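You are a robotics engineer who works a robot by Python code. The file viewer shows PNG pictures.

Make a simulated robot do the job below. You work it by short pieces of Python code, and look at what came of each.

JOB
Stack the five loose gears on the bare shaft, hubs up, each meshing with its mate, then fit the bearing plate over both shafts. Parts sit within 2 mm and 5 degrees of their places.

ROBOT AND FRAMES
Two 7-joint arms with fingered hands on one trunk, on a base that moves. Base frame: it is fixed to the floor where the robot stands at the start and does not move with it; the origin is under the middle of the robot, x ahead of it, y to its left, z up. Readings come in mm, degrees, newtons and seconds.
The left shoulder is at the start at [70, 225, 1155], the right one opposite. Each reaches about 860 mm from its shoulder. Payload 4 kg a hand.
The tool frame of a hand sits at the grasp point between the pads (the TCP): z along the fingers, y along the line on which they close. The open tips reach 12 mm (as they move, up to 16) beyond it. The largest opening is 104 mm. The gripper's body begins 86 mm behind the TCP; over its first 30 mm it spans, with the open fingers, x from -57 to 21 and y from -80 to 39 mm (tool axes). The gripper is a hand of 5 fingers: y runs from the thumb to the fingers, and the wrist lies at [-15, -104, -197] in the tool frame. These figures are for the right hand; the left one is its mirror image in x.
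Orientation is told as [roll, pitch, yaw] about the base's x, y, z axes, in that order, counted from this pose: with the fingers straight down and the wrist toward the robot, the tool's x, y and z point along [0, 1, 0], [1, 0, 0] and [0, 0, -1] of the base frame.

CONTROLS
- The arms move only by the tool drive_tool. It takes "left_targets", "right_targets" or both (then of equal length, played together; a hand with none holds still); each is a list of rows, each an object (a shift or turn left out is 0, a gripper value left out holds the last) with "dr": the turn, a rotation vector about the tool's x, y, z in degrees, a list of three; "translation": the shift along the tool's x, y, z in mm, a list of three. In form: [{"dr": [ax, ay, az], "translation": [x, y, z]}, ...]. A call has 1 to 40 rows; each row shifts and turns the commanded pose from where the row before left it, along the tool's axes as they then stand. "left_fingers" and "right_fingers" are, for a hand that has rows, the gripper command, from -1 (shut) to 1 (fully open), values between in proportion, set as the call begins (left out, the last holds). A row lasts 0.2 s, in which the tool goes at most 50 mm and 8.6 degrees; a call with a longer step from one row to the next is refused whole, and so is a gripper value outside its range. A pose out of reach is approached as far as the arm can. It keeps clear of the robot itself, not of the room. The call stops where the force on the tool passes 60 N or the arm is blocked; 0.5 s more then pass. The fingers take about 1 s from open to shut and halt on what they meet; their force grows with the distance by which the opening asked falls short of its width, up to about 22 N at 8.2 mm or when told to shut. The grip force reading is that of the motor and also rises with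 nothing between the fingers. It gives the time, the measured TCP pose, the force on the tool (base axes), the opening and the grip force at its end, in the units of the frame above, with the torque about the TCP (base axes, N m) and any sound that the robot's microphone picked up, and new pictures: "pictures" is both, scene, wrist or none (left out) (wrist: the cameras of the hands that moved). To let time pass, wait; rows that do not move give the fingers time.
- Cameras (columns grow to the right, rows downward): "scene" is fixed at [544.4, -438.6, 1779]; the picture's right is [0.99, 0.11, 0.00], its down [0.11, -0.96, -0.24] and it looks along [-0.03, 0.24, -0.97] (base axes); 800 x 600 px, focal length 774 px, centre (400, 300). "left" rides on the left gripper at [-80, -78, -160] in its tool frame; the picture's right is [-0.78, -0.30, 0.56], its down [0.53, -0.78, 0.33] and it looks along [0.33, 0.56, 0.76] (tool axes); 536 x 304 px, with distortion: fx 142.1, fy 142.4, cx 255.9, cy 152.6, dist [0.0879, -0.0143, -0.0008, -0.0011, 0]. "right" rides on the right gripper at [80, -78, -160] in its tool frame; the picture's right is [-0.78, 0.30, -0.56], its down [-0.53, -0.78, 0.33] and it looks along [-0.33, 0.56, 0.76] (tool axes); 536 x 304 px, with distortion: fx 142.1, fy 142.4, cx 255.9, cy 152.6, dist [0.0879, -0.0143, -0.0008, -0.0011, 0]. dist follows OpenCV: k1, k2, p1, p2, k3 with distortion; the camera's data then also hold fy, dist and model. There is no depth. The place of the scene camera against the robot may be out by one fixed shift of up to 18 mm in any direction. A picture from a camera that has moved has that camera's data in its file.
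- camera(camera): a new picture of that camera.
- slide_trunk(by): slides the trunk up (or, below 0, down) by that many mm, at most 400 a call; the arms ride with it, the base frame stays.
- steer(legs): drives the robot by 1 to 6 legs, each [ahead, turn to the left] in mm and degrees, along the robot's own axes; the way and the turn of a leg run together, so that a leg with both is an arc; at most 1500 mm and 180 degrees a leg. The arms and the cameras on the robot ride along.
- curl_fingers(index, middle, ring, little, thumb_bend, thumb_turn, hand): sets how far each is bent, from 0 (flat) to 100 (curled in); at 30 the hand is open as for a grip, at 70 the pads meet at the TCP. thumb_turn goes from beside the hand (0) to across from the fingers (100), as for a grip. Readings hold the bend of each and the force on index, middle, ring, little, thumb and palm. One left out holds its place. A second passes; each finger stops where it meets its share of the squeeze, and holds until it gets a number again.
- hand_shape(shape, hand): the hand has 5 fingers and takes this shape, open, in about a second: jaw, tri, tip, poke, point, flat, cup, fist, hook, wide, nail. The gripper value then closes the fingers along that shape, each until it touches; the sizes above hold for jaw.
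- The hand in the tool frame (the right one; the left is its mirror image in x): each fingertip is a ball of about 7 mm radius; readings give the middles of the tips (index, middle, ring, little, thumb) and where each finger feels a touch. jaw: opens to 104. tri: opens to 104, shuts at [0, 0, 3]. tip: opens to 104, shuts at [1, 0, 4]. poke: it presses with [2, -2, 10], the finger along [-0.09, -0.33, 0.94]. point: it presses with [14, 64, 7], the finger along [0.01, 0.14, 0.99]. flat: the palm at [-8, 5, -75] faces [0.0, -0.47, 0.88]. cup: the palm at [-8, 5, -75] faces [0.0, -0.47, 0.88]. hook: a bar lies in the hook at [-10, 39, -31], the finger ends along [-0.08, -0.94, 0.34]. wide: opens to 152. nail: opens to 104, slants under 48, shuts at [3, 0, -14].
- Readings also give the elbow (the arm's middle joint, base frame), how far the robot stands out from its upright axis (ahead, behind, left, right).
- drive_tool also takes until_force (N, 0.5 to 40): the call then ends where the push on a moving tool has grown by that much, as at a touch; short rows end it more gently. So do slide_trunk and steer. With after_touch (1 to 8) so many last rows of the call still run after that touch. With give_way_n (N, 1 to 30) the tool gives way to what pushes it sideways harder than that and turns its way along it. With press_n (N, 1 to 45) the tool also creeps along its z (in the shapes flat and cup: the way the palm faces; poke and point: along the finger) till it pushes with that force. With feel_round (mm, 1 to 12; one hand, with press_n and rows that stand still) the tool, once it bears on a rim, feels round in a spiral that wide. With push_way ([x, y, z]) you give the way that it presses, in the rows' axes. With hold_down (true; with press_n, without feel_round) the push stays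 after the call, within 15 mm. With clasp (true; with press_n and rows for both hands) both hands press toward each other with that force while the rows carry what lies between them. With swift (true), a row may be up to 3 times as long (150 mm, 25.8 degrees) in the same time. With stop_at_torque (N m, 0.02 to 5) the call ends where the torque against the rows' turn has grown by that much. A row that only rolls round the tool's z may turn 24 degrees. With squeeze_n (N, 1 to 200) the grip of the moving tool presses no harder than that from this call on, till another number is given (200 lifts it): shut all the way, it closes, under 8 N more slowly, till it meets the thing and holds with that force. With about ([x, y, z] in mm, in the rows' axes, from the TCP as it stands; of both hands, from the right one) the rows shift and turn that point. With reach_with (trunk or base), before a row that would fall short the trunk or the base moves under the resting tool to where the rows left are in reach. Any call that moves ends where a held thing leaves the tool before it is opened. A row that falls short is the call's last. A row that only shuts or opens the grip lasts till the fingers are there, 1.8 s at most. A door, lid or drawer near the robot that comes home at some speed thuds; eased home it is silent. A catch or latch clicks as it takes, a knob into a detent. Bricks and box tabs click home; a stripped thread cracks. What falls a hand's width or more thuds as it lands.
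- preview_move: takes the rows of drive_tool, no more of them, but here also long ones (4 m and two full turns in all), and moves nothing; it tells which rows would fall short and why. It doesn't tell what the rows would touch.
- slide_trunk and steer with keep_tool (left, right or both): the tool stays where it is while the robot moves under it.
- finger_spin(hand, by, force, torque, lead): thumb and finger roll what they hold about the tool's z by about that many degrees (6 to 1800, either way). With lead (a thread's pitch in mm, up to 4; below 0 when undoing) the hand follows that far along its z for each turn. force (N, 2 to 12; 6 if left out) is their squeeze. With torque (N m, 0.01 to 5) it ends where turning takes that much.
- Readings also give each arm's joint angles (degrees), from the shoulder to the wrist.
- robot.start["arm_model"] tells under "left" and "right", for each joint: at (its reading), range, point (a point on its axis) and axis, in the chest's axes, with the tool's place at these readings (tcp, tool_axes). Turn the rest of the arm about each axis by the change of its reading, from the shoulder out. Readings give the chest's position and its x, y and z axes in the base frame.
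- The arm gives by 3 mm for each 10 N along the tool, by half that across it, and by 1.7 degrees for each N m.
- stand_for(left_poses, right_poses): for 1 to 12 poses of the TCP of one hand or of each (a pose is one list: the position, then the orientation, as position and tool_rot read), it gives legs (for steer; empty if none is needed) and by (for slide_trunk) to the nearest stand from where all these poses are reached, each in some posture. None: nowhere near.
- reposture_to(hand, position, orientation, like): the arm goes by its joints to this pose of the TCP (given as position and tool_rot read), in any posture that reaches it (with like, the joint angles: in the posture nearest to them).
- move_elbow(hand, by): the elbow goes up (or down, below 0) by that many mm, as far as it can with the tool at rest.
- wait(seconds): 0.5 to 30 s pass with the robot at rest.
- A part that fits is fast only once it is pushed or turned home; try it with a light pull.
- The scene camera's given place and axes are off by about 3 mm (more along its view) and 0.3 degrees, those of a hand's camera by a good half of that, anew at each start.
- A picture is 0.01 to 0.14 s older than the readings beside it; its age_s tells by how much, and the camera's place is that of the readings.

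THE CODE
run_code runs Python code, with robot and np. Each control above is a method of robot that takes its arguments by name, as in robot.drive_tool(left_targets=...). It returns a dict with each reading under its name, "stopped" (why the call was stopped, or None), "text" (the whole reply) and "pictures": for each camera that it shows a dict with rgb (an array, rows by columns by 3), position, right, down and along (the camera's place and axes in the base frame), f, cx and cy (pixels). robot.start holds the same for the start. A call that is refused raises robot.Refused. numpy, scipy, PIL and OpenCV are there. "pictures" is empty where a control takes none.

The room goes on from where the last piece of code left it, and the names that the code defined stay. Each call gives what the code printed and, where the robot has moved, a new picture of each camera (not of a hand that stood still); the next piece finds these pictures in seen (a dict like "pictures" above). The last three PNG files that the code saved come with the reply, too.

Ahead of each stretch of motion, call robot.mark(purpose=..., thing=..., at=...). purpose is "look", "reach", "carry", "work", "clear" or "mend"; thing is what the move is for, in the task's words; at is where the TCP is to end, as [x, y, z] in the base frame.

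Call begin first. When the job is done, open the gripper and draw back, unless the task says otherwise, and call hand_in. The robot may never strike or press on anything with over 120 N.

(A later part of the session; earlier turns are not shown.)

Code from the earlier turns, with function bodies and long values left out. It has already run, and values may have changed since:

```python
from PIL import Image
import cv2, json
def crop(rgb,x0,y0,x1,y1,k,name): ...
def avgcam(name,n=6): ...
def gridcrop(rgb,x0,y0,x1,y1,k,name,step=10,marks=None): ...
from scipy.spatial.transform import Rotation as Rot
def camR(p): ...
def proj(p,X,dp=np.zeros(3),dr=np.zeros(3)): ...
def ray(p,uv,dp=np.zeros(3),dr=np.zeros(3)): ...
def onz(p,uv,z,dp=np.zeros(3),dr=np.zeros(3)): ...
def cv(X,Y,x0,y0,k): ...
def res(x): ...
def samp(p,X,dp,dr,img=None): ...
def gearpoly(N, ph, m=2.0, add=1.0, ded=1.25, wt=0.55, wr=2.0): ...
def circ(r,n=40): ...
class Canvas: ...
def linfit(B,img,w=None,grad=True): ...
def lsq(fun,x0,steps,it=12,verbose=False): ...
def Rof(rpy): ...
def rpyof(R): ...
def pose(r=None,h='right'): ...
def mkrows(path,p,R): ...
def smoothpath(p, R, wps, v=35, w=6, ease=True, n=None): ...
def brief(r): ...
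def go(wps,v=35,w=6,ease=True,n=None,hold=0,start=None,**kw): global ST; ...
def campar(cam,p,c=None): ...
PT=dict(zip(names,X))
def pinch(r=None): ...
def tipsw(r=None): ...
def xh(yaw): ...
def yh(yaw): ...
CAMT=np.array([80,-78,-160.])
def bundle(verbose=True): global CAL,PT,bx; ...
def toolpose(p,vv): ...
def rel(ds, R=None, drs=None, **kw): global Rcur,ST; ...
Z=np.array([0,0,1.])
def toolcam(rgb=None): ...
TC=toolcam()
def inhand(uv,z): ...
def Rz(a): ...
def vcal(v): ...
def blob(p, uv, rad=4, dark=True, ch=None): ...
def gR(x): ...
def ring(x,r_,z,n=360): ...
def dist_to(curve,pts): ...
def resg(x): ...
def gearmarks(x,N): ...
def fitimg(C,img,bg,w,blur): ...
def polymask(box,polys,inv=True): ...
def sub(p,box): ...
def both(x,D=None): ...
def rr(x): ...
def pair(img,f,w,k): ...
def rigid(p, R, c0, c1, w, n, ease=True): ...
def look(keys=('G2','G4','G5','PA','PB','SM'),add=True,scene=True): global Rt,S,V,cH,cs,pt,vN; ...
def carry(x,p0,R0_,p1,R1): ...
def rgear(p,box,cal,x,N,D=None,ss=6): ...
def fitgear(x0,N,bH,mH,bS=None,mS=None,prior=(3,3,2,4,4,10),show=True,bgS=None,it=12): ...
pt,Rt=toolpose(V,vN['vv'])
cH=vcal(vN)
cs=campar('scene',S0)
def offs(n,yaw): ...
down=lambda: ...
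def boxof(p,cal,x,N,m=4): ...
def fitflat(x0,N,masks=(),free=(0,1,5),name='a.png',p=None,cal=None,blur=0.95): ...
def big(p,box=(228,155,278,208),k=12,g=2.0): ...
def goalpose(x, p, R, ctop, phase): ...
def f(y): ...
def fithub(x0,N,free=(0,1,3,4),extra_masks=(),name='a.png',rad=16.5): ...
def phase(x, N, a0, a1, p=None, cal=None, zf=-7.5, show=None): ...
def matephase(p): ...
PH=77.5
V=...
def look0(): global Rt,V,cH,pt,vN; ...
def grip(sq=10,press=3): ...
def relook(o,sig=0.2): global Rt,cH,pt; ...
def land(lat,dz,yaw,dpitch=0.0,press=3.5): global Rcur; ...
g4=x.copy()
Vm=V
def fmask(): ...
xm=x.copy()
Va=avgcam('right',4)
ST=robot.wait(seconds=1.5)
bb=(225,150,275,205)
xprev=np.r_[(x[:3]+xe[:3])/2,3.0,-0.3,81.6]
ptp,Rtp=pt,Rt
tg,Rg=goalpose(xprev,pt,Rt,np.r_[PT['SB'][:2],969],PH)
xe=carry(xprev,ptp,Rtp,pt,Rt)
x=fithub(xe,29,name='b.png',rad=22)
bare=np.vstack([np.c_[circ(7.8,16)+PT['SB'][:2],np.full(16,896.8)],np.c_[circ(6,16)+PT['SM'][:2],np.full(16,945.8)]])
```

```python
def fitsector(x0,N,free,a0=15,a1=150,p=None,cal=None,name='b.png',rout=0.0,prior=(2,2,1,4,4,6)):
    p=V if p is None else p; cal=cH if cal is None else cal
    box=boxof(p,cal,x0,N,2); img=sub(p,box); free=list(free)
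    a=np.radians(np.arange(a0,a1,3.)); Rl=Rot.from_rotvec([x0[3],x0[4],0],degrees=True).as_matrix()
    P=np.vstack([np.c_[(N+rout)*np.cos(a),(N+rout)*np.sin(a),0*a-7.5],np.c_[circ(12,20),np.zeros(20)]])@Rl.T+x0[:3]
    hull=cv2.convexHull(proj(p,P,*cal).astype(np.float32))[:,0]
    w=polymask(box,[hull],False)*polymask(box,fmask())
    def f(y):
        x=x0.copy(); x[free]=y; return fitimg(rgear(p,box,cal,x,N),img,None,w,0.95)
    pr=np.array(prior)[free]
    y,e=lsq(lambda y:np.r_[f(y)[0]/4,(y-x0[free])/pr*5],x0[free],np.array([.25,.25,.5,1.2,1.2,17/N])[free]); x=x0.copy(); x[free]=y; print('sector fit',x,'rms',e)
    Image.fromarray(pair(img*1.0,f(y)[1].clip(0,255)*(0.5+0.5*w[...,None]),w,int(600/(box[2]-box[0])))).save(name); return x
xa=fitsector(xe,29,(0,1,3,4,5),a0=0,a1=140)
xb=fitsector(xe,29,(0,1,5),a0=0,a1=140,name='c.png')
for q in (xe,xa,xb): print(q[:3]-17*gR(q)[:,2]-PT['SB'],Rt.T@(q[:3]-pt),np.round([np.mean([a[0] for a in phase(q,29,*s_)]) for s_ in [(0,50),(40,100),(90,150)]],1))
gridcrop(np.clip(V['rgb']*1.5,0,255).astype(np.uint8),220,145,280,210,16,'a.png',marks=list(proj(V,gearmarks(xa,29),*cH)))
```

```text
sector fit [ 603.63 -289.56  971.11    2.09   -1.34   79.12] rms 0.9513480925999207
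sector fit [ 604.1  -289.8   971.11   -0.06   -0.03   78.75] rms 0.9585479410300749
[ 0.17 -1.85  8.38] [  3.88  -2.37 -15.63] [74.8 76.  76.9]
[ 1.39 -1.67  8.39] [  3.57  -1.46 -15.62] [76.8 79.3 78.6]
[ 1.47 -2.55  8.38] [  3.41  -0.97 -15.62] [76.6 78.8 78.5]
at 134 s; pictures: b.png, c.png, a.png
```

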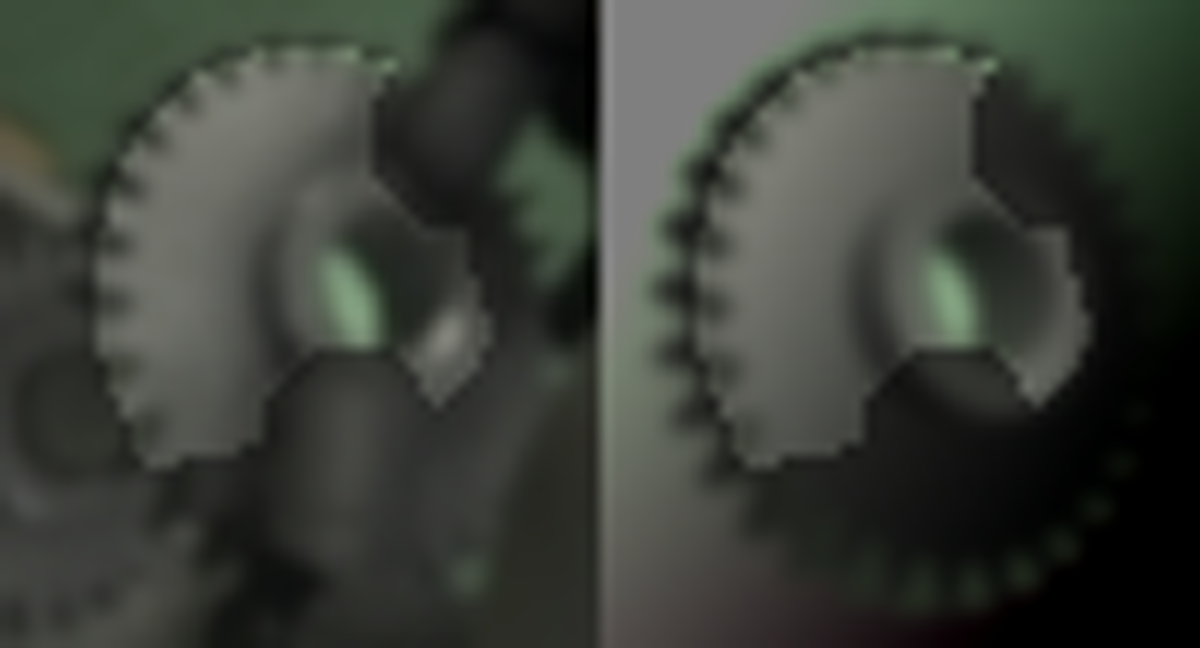

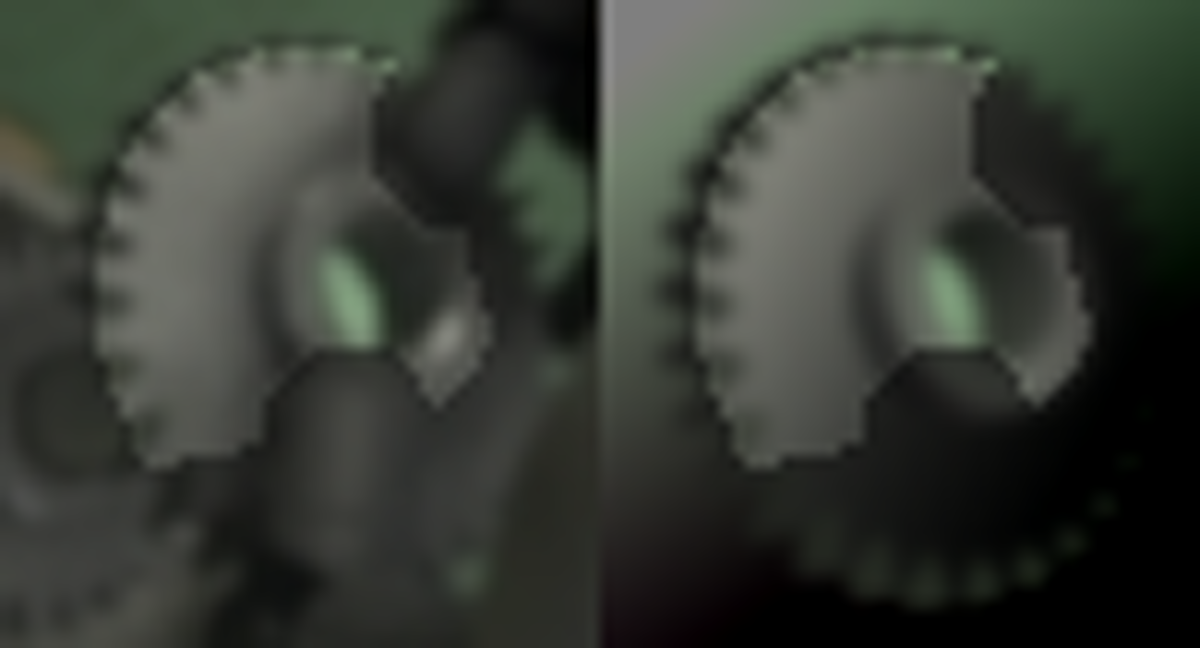

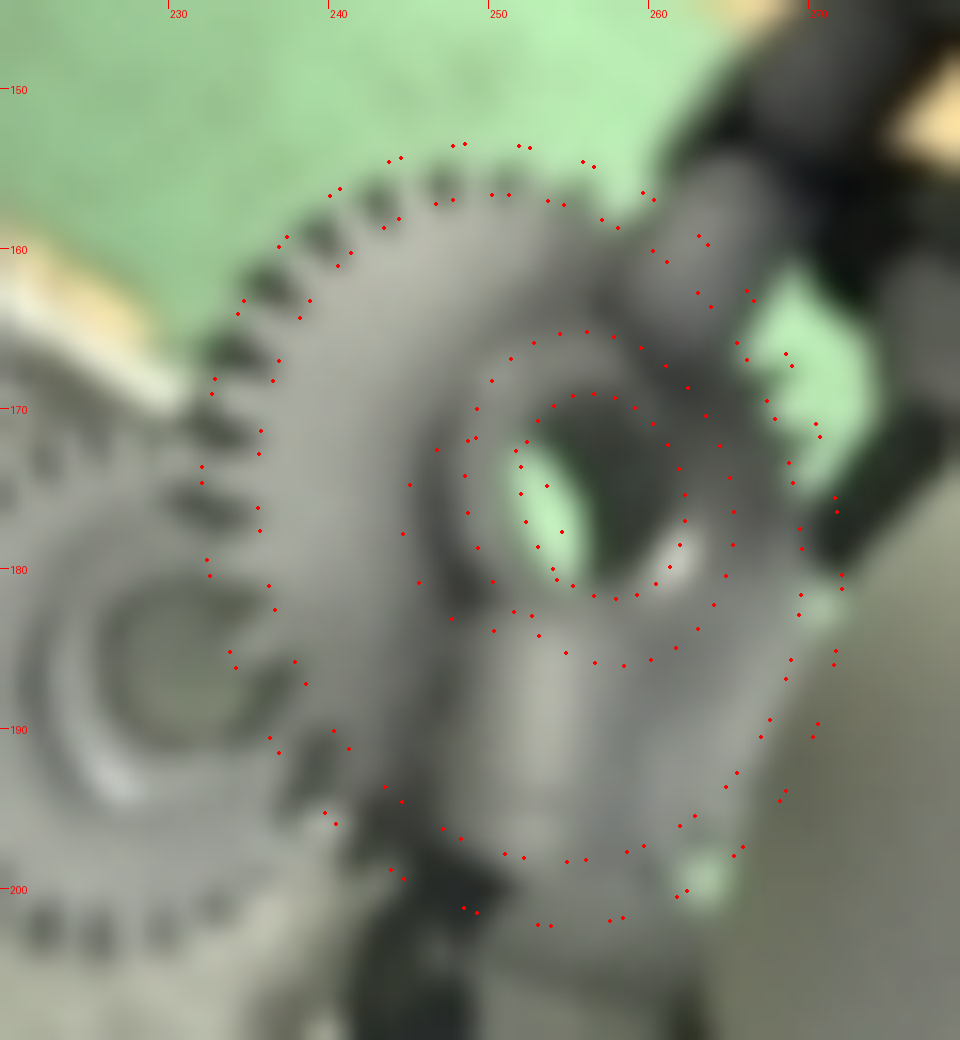

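```python
xprev=0.6*xa+0.4*xb; ptp,Rtp=pt,Rt; Rcur=Rt
cb=xprev[:3]-17*gR(xprev)[:,2]; print(cb-PT['SB'])
ds,drs=rigid(pt,Rt,cb,np.r_[PT['SB'][:2]+[0,-0.2],cb[2]-5],np.array([-xprev[3],-xprev[4],PH-xprev[5]]),2,False)
r=rel(list(ds)+[-3*Z]*11,drs=list(drs)+[0*Z]*11,until_force=4)
look(keys=('PA','PB','SM'),add=False,scene=False); xe=carry(xprev,ptp,Rtp,pt,Rt); print(xe,np.round([np.mean([a[0] for a in phase(xe,29,*s_)]) for s_ in [(0,50),(40,100),(90,150)]],1))
gridcrop(np.clip(V['rgb']*1.5,0,255).astype(np.uint8),195,130,295,220,12,'a.png',marks=list(proj(V,gearmarks(xe,29),*cH)))
```

```text
[ 1.42 -2.02  8.38]
t 136.5 stop: None pos [602.8, -288.9, 918.6] rot [-1.0, 0.0, -11.4] F [-0.7, 0.6, -2.4] T [-0.02, -0.01, 0.01] w 20.6 g 14.2
  tips [1.5, 18.1, -14.2] [2.1, -18.2, -15.5] ff [10.7, 0.0, 0.0, 0.0, 11.2, 0.1] J [51.4, 47.2, -43.5, 102.2, 38.5, -85.9, 47.5]
  > right_touch: [[1.6, 12.6, -11.1], -, -, -, [1.6, -12.5, -11.0]]
  > right joints allow a turn about the tool's z of: [150.0, -150.0]
px res {'PA': [-0.0, -0.1], 'PB': [0.1, 0.1], 'SM': [-0.0, 0.1]} vv [-0.92  0.59  0.06  0.02 -0.03 -0.09]
tool [ 602.77 -290.65  917.9 ] [ -0.99   0.04 -11.33]
[ 602.29 -286.7   933.46    0.15   -0.02   77.58] [77.8 81.3 81.6]
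at 137 s; pictures: scene, right, a.png
```

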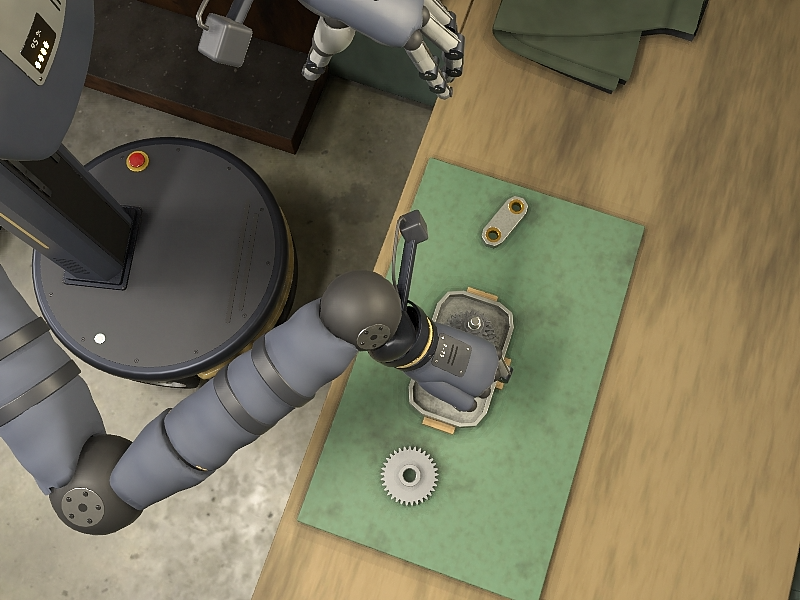

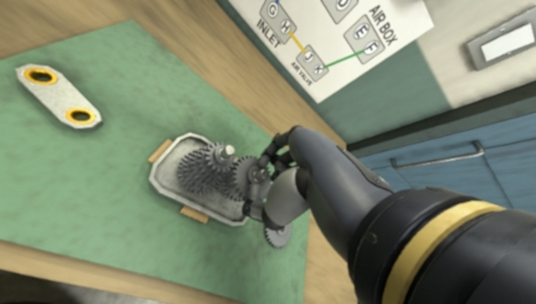

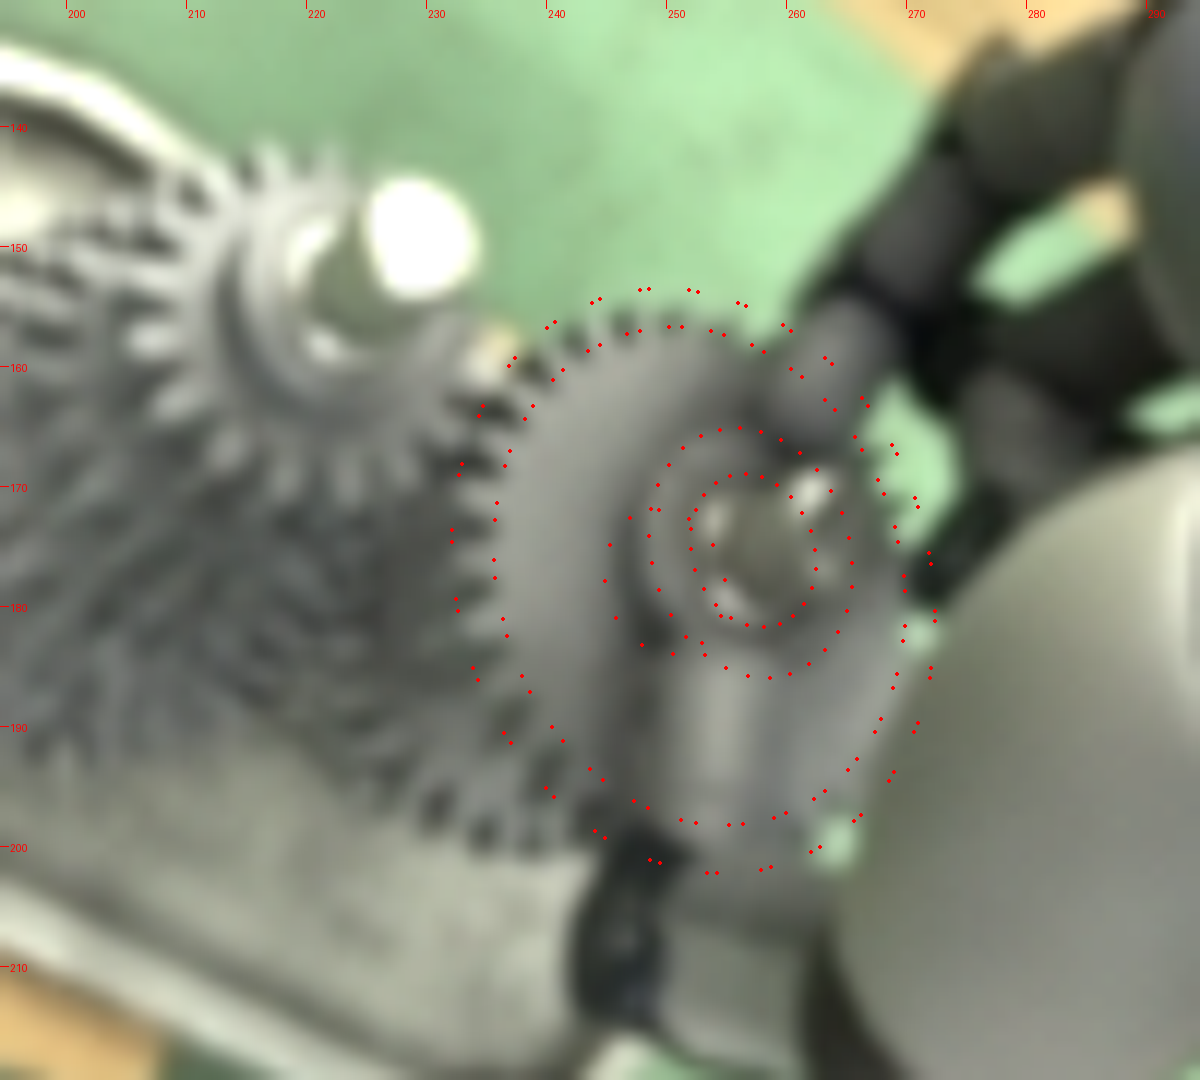

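```python
def fitteeth(x0,N,free,a0=15,a1=150,name='b.png',rout=0.0,prior=(.5,.5,1,2,2,6),xm=()):
    box=boxof(V,cH,x0,N,2); img=sub(V,box); free=list(free)
    a=np.radians(np.arange(a0,a1,3.)); Rl=Rot.from_rotvec([x0[3],x0[4],0],degrees=True).as_matrix()
    P=np.vstack([np.c_[(N+rout)*np.cos(a),(N+rout)*np.sin(a),0*a-7.5],np.c_[(N-8)*np.cos(a),(N-8)*np.sin(a),0*a-7.5][::-1]])@Rl.T+x0[:3]
    w=polymask(box,[proj(V,P,*cH)],False)*polymask(box,fmask()+list(xm))
    def f(y):
        x=x0.copy(); x[free]=y; return fitimg(rgear(V,box,cH,x,N),img,None,w,0.95)
    pr=np.array(prior)[free]
    y,e=lsq(lambda y:np.r_[f(y)[0]/4,(y-x0[free])/pr*4],x0[free],np.array([.25,.25,.5,1.2,1.2,17/N])[free]); x=x0.copy(); x[free]=y; print('teeth fit',x,'rms',e)
    Image.fromarray(pair(img*1.0,f(y)[1].clip(0,255)*(0.3+0.7*w[...,None]),w,int(600/(box[2]-box[0])))).save(name); return x
x0=xe.copy(); x0[:2]=PT['SB'][:2]; x0[3:5]=0; x0[5]=80
xa=fitteeth(x0,29,(0,1,2,5),0,140)
for s_ in [(0,60),(50,110),(90,150)]: fitteeth(xa,29,(5,),*s_,name='c.png')
print(np.round([np.mean([a[0] for a in phase(xa,29,*s_)]) for s_ in [(0,50),(40,100),(90,150)]],1))
```

```text
teeth fit [ 601.87 -287.41  933.01    0.      0.     80.22] rms 0.35680546709890043
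teeth fit [ 601.87 -287.41  933.01    0.      0.     79.8 ] rms 0.19037762781137155
teeth fit [ 601.87 -287.41  933.01    0.      0.     80.42] rms 0.17829607189158067
teeth fit [ 601.87 -287.41  933.01    0.      0.     80.22] rms 0.1571410034270478
[78.4 80.3 80.1]
at 137 s; pictures: b.png, c.png
```

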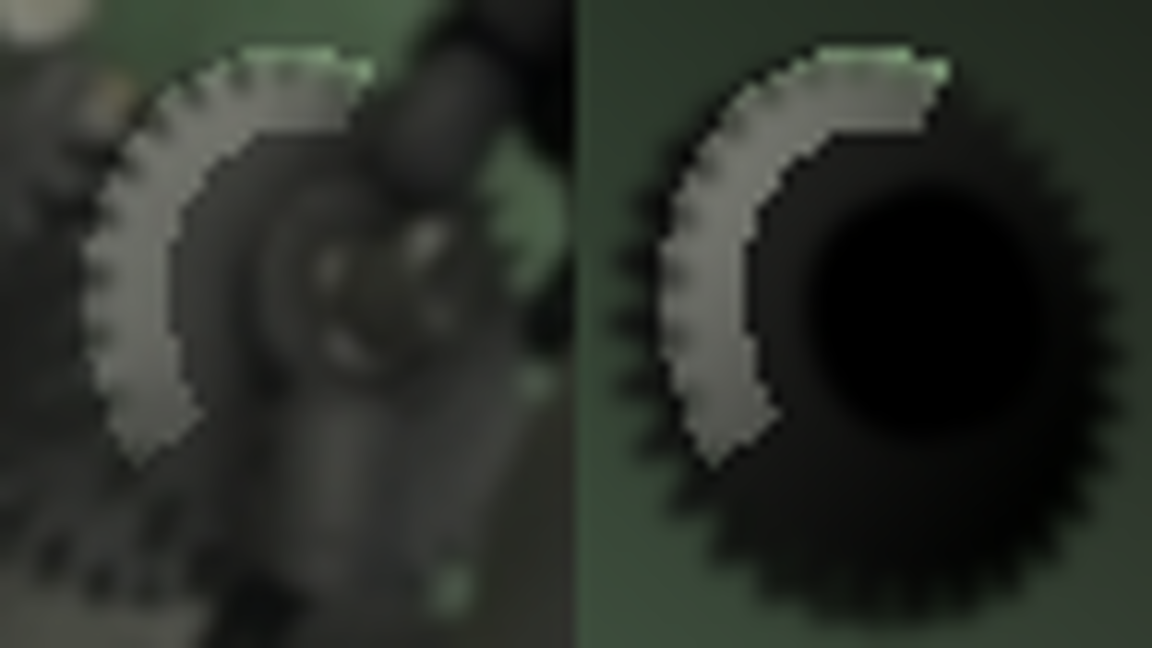

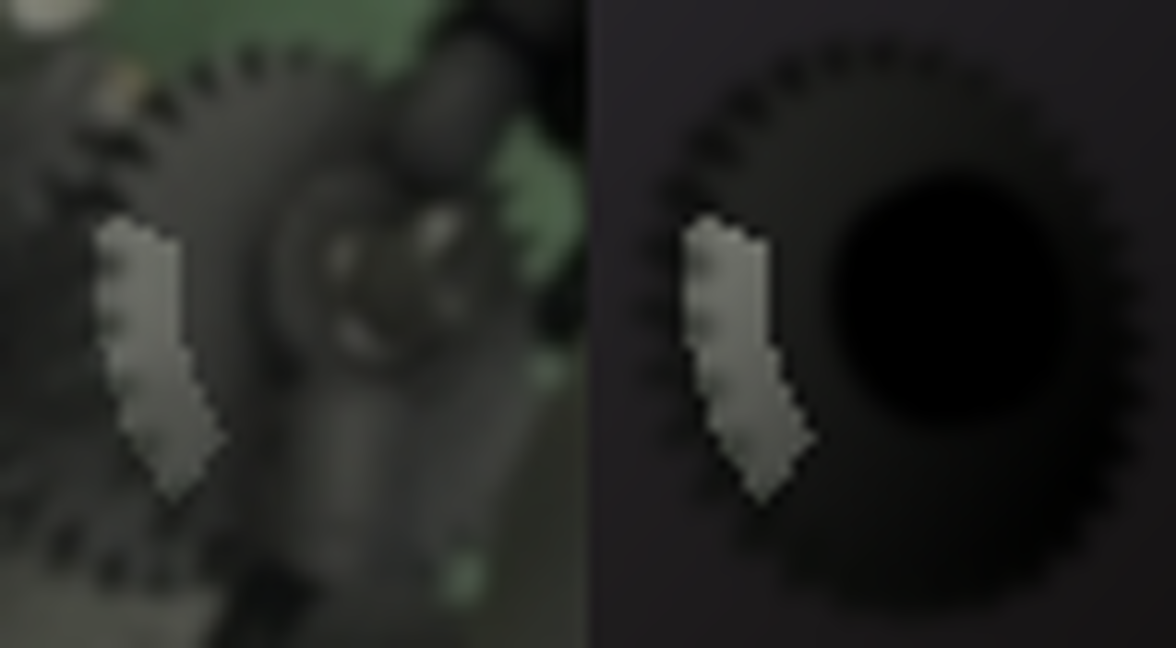

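```python
xprev=xa.copy(); ptp,Rtp=pt,Rt; Rcur=Rt
c0=np.r_[xa[:2],933.]
ds,drs=rigid(pt,Rt,c0,c0+[0.1,0,-5],np.array([0,0,-2.8]),2,False)
r=rel(list(ds)+[-1.5*Z]*14,drs=list(drs)+[0*Z]*14,until_force=5)
look(keys=('PA','PB','SM'),add=False,scene=False); xe=carry(xprev,ptp,Rtp,pt,Rt); print(xe)
gridcrop(np.clip(V['rgb']*1.5,0,255).astype(np.uint8),195,125,295,215,12,'a.png',marks=list(proj(V,gearmarks(xe,29),*cH)))
```

```text
t 139.7 stop: stopped in row 13 (right hand): the force on the tool changed by as much as was asked; the commanded pose now lies on the row's line, as far along as the tool got pos [603.0, -289.5, 900.2] rot [-0.9, 0.1, -14.2] F [-0.4, 0.1, 0.0] T [0.07, 0.05, 0.01] w 20.5 g 14.2
  tips [1.5, 18.1, -14.2] [2.1, -18.2, -15.5] ff [10.6, 1.6, 0.1, 0.0, 11.7, 0.1] J [49.5, 46.6, -44.0, 101.7, 35.8, -85.4, 50.6]
  > right_touch: [[2.5, 12.9, -11.3], [-2.4, 0.2, -41.1], -, -, [0.8, -11.5, -10.4]]
  > right joints allow a turn about the tool's z of: [150.0, -150.0]
  > stopped in row 13 (right hand): the force on the tool changed by as much as was asked; the commanded pose now lies on the row's line, as far along as the tool got
px res {'PA': [-0.2, -0.0], 'PB': [0.2, 0.1], 'SM': [-0.0, 0.0]} vv [-0.97  0.77  0.07  0.01  0.05  0.04]
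tool [ 602.63 -291.61  899.84] [ -0.85   0.1  -14.05]
[ 601.89 -288.36  914.96    0.14    0.02   77.5 ]
at 140 s; pictures: scene, right, a.png
```

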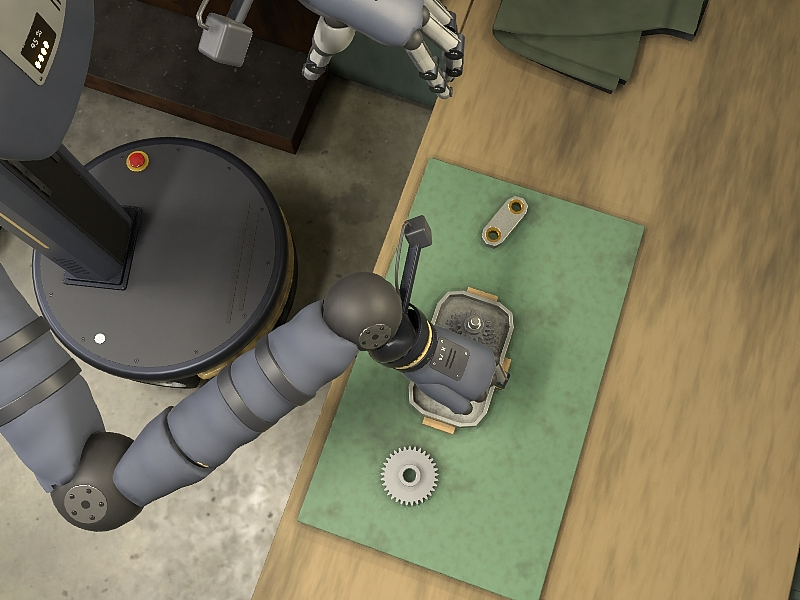

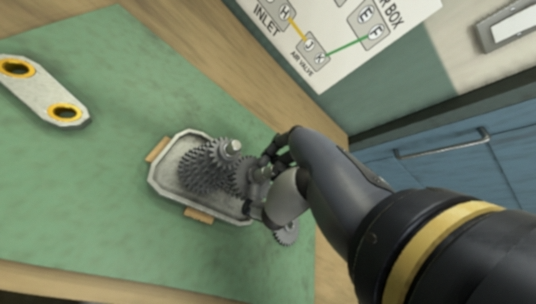

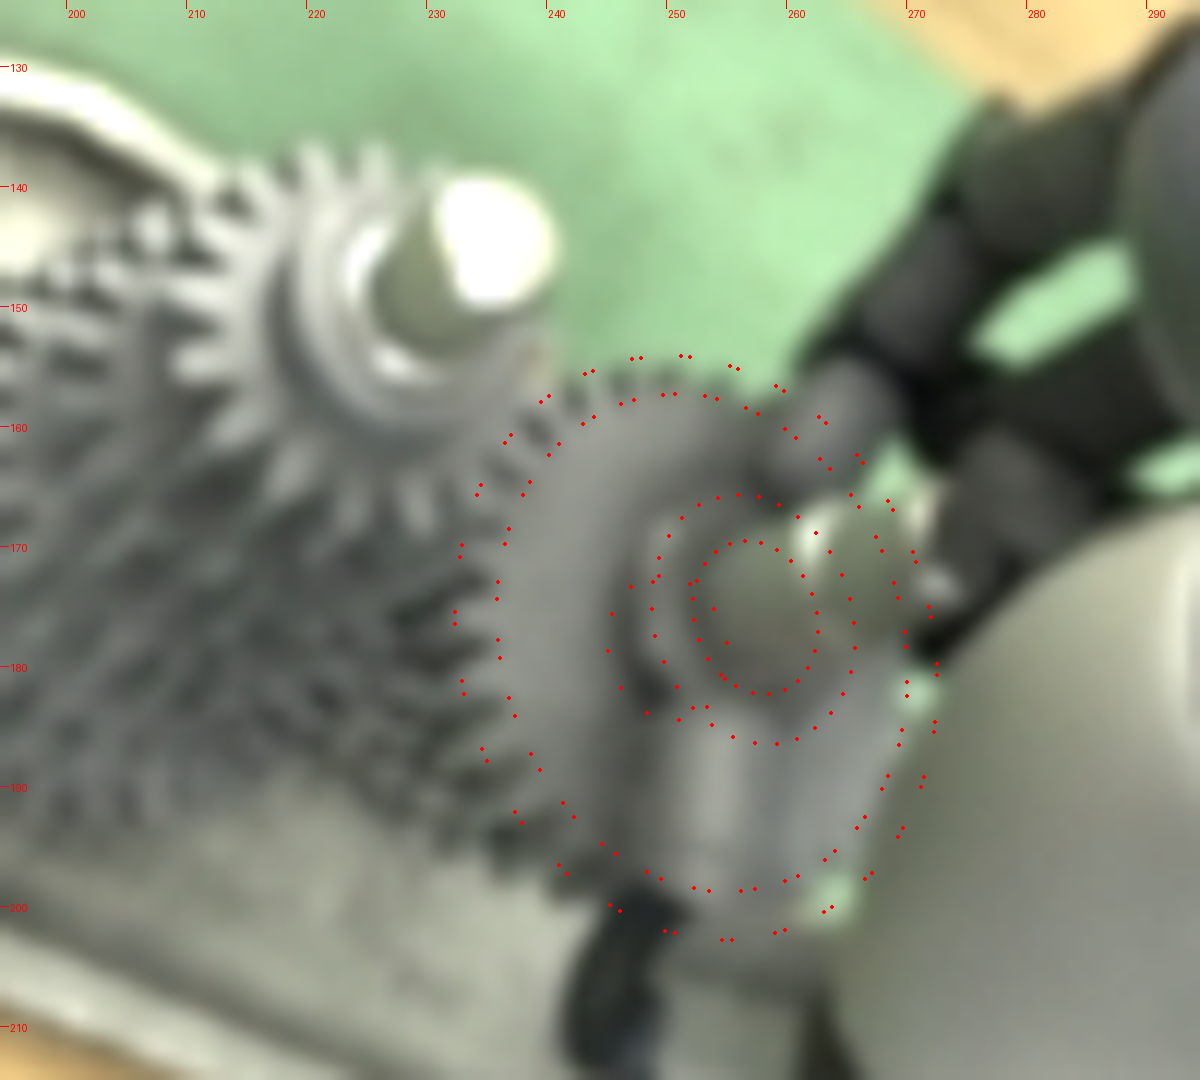

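```python
robot.mark(purpose="clear",thing="gear with 29 teeth",at=[595,-320,925])
Rcur=Rt; p0=pt.copy()
r=rel([0*Z,0*Z,1*Z-1.5*xh(-14),4*Z-2*xh(-14),8*Z-4*xh(-14)],right_fingers=-0.29); p0=p0+13*Z-7.5*xh(-14)
yaw=-16.0; Rg=Rof([0.5,-0.3,yaw]); ptool=np.array([2.6,-1.2,-8]); tgt=np.r_[PT['G5'][:2],855]-Rg@ptool
robot.mark(purpose="reach",thing="biggest gear (33 teeth)",at=[float(tgt[0]),float(tgt[1]),833])
r=go([(p0+10*Z-35*xh(-14),Rcur),(tgt+[8,24,36],Rg),(tgt+[0,0,8],Rg),(tgt,Rg)],v=24,start=(p0,Rcur),hold=2); print(ST['right_fingertips'])
Rcur=Rg
look0(); S=avgcam('scene',4)
x=fitflat(np.r_[PT['G5'],0,0,73.8],33,masks=fmask()); print('gear in tool',Rt.T@(x[:3]-pt))
gridcrop(S['rgb'],420,300,515,405,10,'c.png',marks=proj(S,gearmarks(np.r_[PT['SB'][:2],913.8,0,0,77.5],29),*cs))
print(matephase(S),phase(np.r_[PT['SB'][:2],913.8,0,0,77.5],29,-60,60,S,cs))
```

```text
t 142.0 stop: None pos [601.1, -296.3, 913.5] rot [-0.9, 0.0, -14.1] F [-0.3, 0.5, 0.0] T [0.01, -0.02, 0.02] w 36.8 g 0.1
  tips [1.8, 26.0, -13.9] [2.6, -26.5, -15.3] ff [0.1, 0.1, 0.0, 0.0, 0.0, 0.0] J [50.4, 47.4, -43.1, 102.2, 37.2, -86.5, 49.6]
  > right joints allow a turn about the tool's z of: [150.0, -150.0]
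t 144.3 stop: None pos [558.2, -412.6, 847.4] rot [0.5, -0.2, -16.2] F [-0.5, -0.5, 1.1] T [0.02, -0.01, 0.01] w 36.8 g 0.0
  tips [1.8, 26.0, -13.9] [2.6, -26.5, -15.3] ff [0.1, 0.0, 0.0, 0.1, 0.0, 0.0] J [32.6, 64.4, -36.4, 101.9, 42.7, -66.1, 47.2]
  > left_mean force: [0.03, -0.25, 0.46]
  > right_mean force: [0.3, 0.53, -0.33]
  > right joints allow a turn about the tool's z of: [140.0, -180.0]
[[1.8, 26.0, -13.9], [-9.2, -2.2, -47.5], [-25.2, -7.0, -54.5], [-37.1, -7.9, -62.2], [2.6, -26.5, -15.3]]
tool [ 559.21 -413.42  846.35] [  0.44  -0.16 -16.21]
fit [ 559.22 -411.48  848.76    0.      0.     74.33] rms 8.326868487906127
gear in tool [ 1.88 -0.53 -2.39]
{33: np.float64(0.17), 29: np.float64(-0.75), 25: np.float64(-1.46), 21: np.float64(-0.11), 17: np.float64(-0.0)} [(np.float64(76.6), np.float64(17.4)), (np.float64(76.65), np.float64(16.8)), (np.float64(76.69), np.float64(16.2)), (np.float64(76.66), np.float64(14.0))]
at 144 s; pictures: scene, right, a.png, c.png
```

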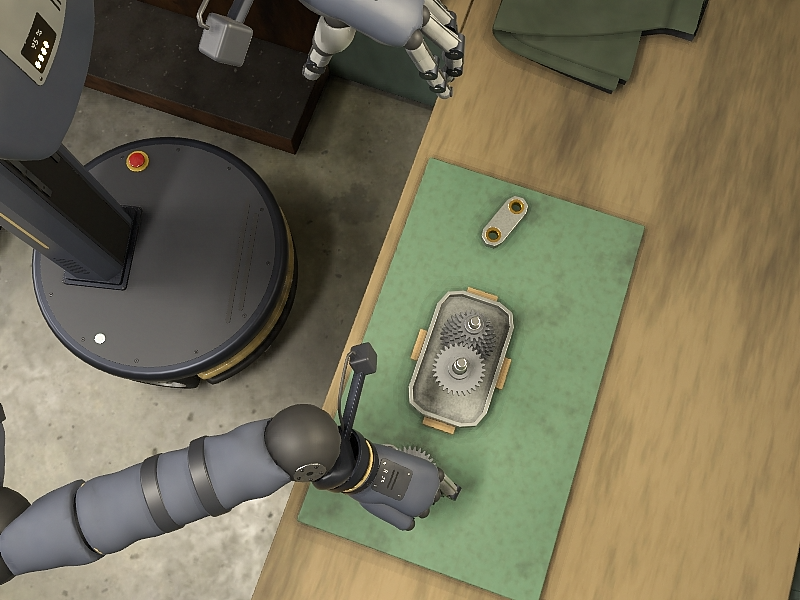

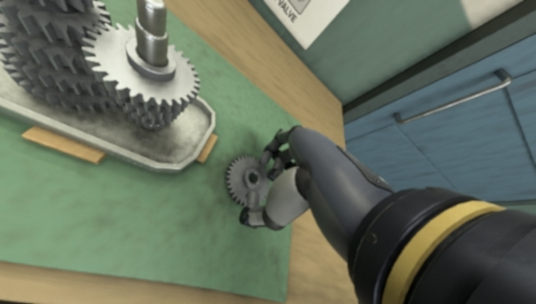

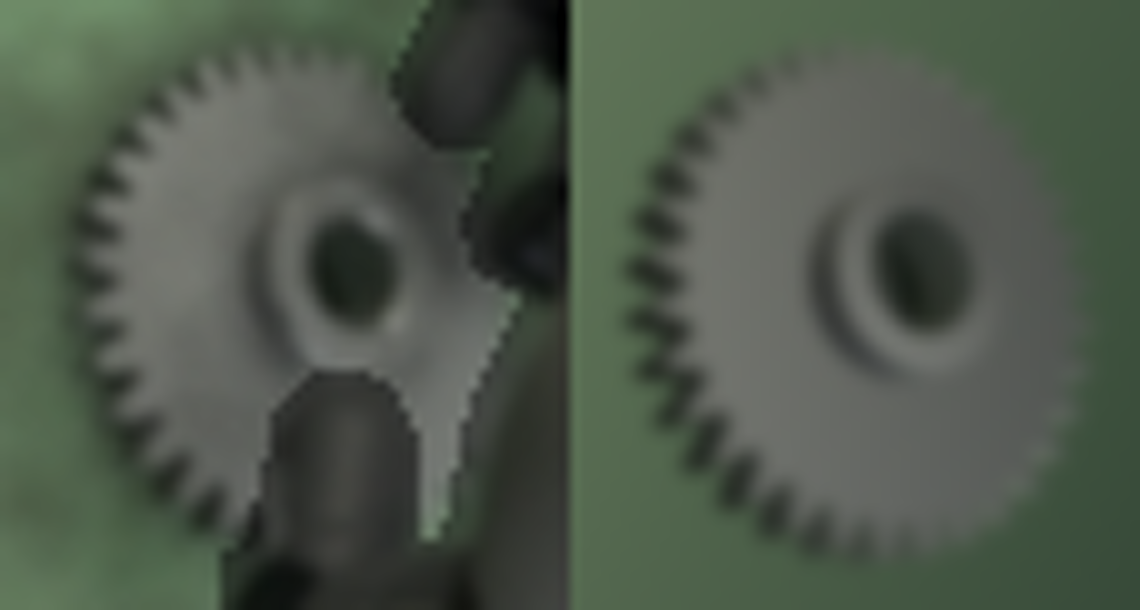

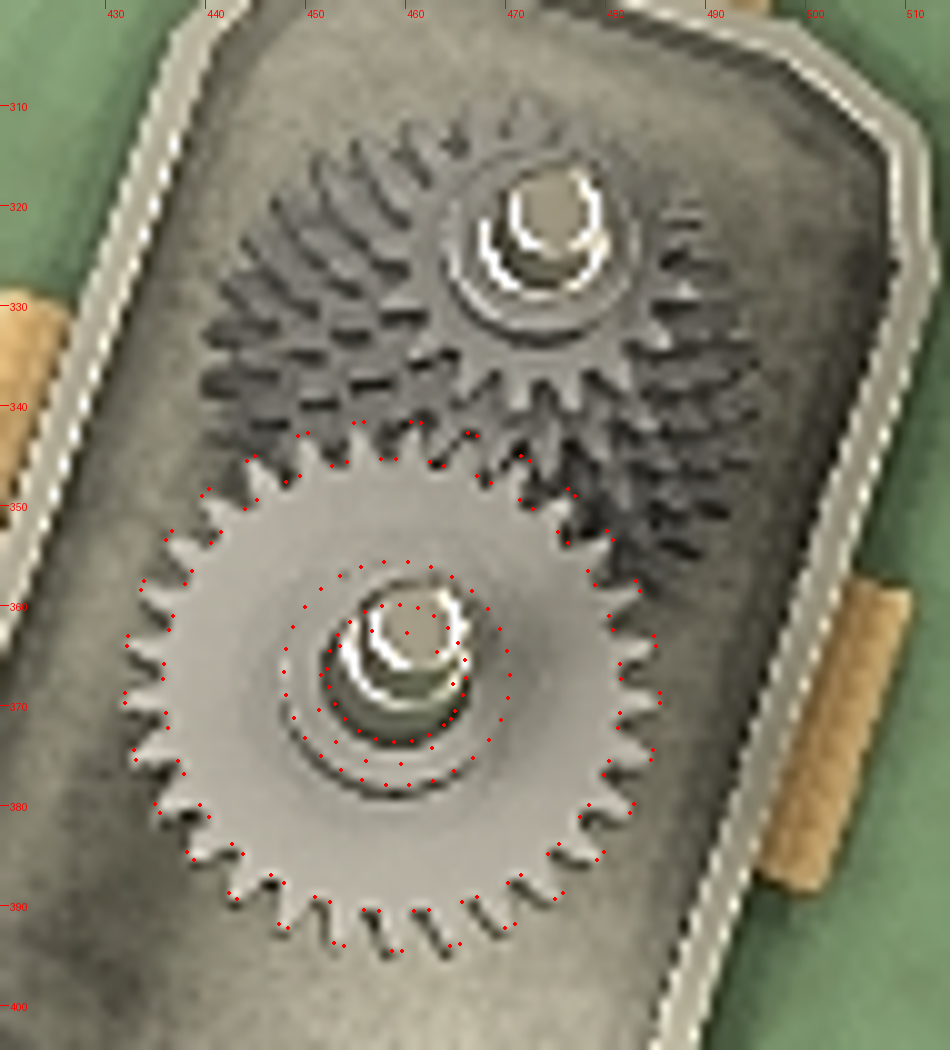

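```python
Vstack=V; cstack=cH
g5=x.copy(); Rcur=Rt
r=land(-0.5*xh(yaw)+0.4*yh(yaw),12.9,yaw,press=3)
ff=ST['right_finger forces']
if ff[0]+ff[4]>1.5 and abs(ST['right_position'][2]-833.5)<2.2:
    grip(16,3)
look0(); Vm=V
x=fitsector(g5,33,(0,1,5),a0=0,a1=140); print('gear in tool',Rt.T@(x[:3]-pt))
gridcrop(Vstack['rgb'],0,0,230,170,6,'a.png',step=20)
```

```text
t 147.1 stop: stopped in row 11 (right hand): the force on the tool changed by as much as was asked; the commanded pose now lies on the row's line, as far along as the tool got pos [560.3, -414.2, 833.6] rot [0.4, -0.7, -16.3] F [0.3, -0.2, 2.0] T [-0.03, -0.05, 0.03] w 36.7 g 0.0
  tips [2.9, 25.0, -13.4] [2.6, -26.5, -15.3] ff [1.5, 0.1, 0.0, 0.1, 0.0, 0.1] J [31.3, 63.8, -36.7, 100.8, 41.3, -64.1, 47.5]
  > right_touch: [[5.3, 21.8, -7.4], -, -, -, -]
  > right joints allow a turn about the tool's z of: [150.0, -180.0]
  > stopped in row 11 (right hand): the force on the tool changed by as much as was asked; the commanded pose now lies on the row's line, as far along as the tool got
t 147.7 stop: None pos [560.1, -412.5, 834.1] rot [0.4, -0.8, -16.3] F [0.6, 0.3, 3.4] T [0.02, -0.06, 0.02] w 37.3 g 0.0
  tips [1.6, 25.5, -14.6] [2.6, -26.5, -15.3] ff [2.6, 0.1, 0.0, 0.0, 0.1, 0.1] J [31.1, 63.9, -36.7, 101.0, 41.2, -64.1, 47.7]
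  > left_mean force: [-0.01, -0.26, 0.03]
  > right_mean force: [0.39, -0.49, 2.05]
  > right_touch: [[5.4, 21.6, -7.6], -, -, -, -]
  > right joints allow a turn about the tool's z of: [150.0, -180.0]
t 149.6 stop: None pos [560.1, -414.1, 833.9] rot [0.4, -0.7, -16.3] F [1.4, -1.5, 2.4] T [0.01, -0.01, -0.03] w 19.8 g 15.9
  tips [2.2, 17.2, -13.8] [2.6, -17.8, -15.5] ff [16.6, 0.0, 0.0, 0.1, 13.0, 0.0] J [31.3, 63.8, -36.7, 100.8, 41.3, -64.1, 47.6]
  > left_mean force: [-0.1, 0.14, 0.27]
  > right_mean force: [1.24, -1.23, 2.63]
  > right_touch: [[0.0, 13.8, -9.8], -, -, -, [1.3, -12.7, -9.9]]
  > right joints allow a turn about the tool's z of: [150.0, -180.0]
[[2.2, 17.2, -13.8], [-8.8, -3.2, -55.0], [-24.9, -7.4, -61.5], [-35.8, -8.3, -68.1], [2.6, -17.8, -15.5]]
tool [ 560.63 -414.35  833.85] [  0.4   -0.63 -16.22]
sector fit [ 559.31 -411.47  848.76    0.      0.     73.14] rms 0.6430715713369772
gear in tool [  2.5   -1.9  -14.91]
at 150 s; pictures: scene, right, b.png, a.png
```

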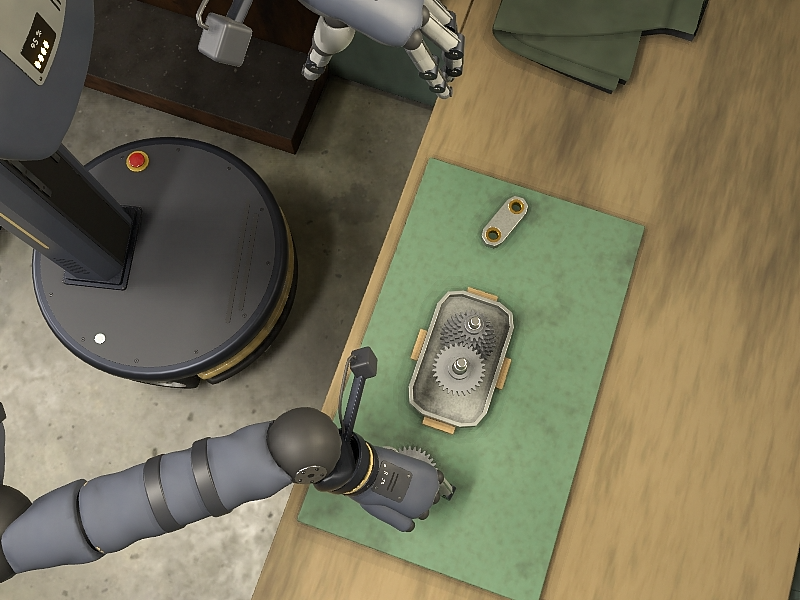

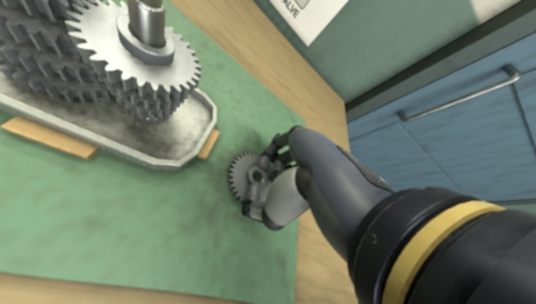

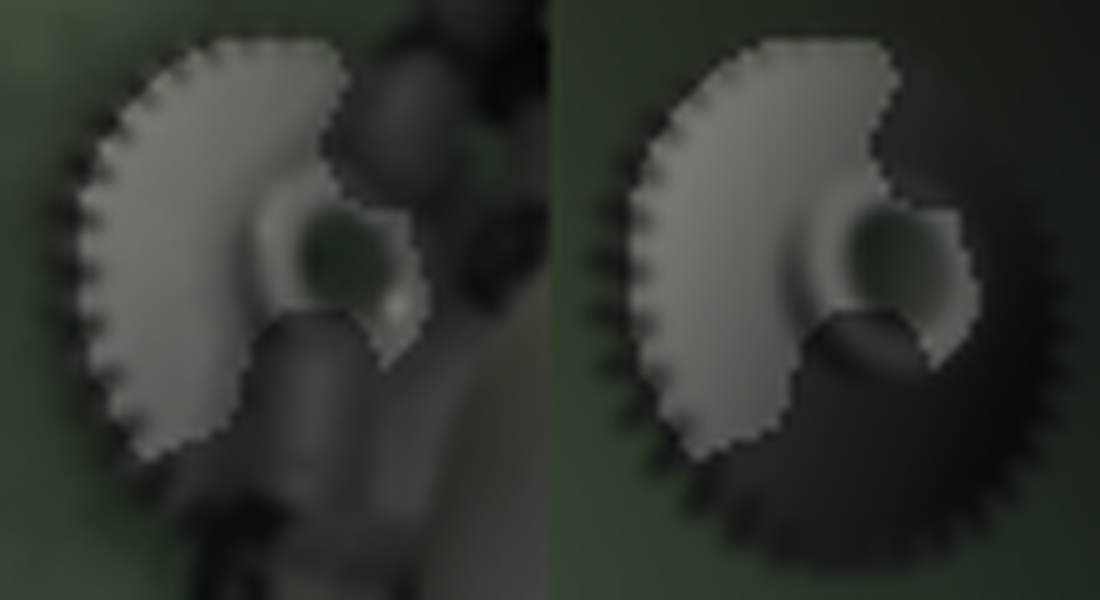

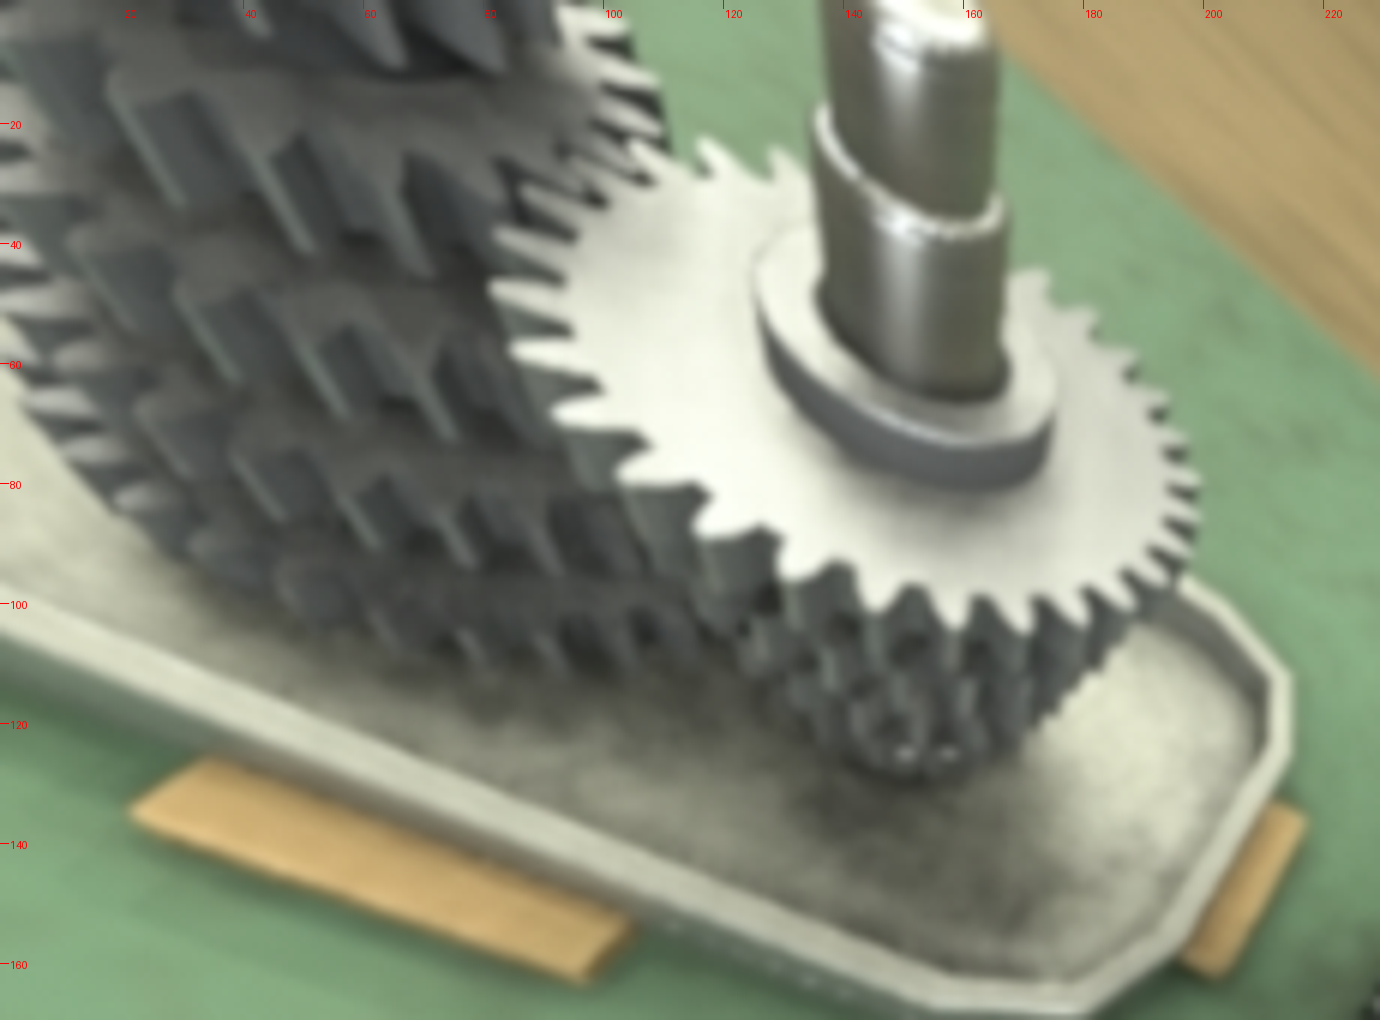

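```python
xm=x.copy(); ptp,Rtp=pt,Rt; Rcur=Rt
robot.mark(purpose="carry",thing="biggest gear (33 teeth)",at=[603,-290,916])
r=rel([2*Z,4*Z,4*Z,0*Z]); print(ST['right_fingertips'])
Va=avgcam('right',4)
ST=robot.wait(seconds=1.0); brief(ST)
look0(); xe=carry(xm,ptp,Rtp,pt,Rt); bb=(222,145,277,210)
Image.fromarray(np.hstack([big(Vm,bb,8),big(Va,bb,8),big(V,bb,8)])).save('c.png')
print(np.abs(sub(V,(235,160,270,200)).astype(float)-sub(Va,(235,160,270,200))).mean())
x=fitsector(xe,33,(0,1,3,4,5),a0=0,a1=140); print(xe)
```

```text
t 150.9 stop: None pos [560.3, -413.7, 842.5] rot [0.4, -0.6, -16.3] F [0.1, 0.6, -2.5] T [-0.02, -0.03, 0.01] w 18.5 g 15.9
  tips [3.9, 17.2, -13.3] [3.3, -19.4, -14.1] ff [13.4, 0.0, 0.1, 0.0, 13.4, 0.0] J [31.9, 64.2, -36.3, 101.6, 42.1, -65.3, 47.4]
  > right_touch: [[1.9, 12.5, -9.9], -, -, -, [0.8, -13.1, -11.6]]
  > right joints allow a turn about the tool's z of: [150.0, -180.0]
[[3.9, 17.2, -13.3], [-9.1, -1.2, -59.3], [-24.7, -3.7, -65.4], [-37.2, -5.2, -71.4], [3.3, -19.4, -14.1]]
t 151.9 stop: None pos [559.6, -414.2, 842.9] rot [0.4, -0.6, -16.3] F [-0.2, 0.4, -1.5] T [-0.02, 0.03, -0.02] w 18.5 g 16.4
  tips [3.9, 17.2, -13.3] [3.3, -19.4, -14.1] ff [13.3, 0.0, 0.0, 0.0, 13.3, 0.0] J [31.8, 64.4, -36.3, 101.7, 42.1, -65.2, 47.4]
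  > left_mean force: [0.05, 0.24, 0.16]
  > right_mean force: [0.03, -0.31, -2.52]
  > right_touch: [[2.0, 11.7, -9.6], -, -, -, [0.9, -13.3, -10.8]]
tool [ 559.75 -414.64  842.72] [  0.4   -0.58 -16.23]
3.33
sector fit [ 557.36 -411.    857.63    0.43    3.72   73.41] rms 0.7634690368194118
[ 558.45 -411.76  857.63    0.01    0.05   73.13]
at 152 s; pictures: scene, right, c.png, b.png
```

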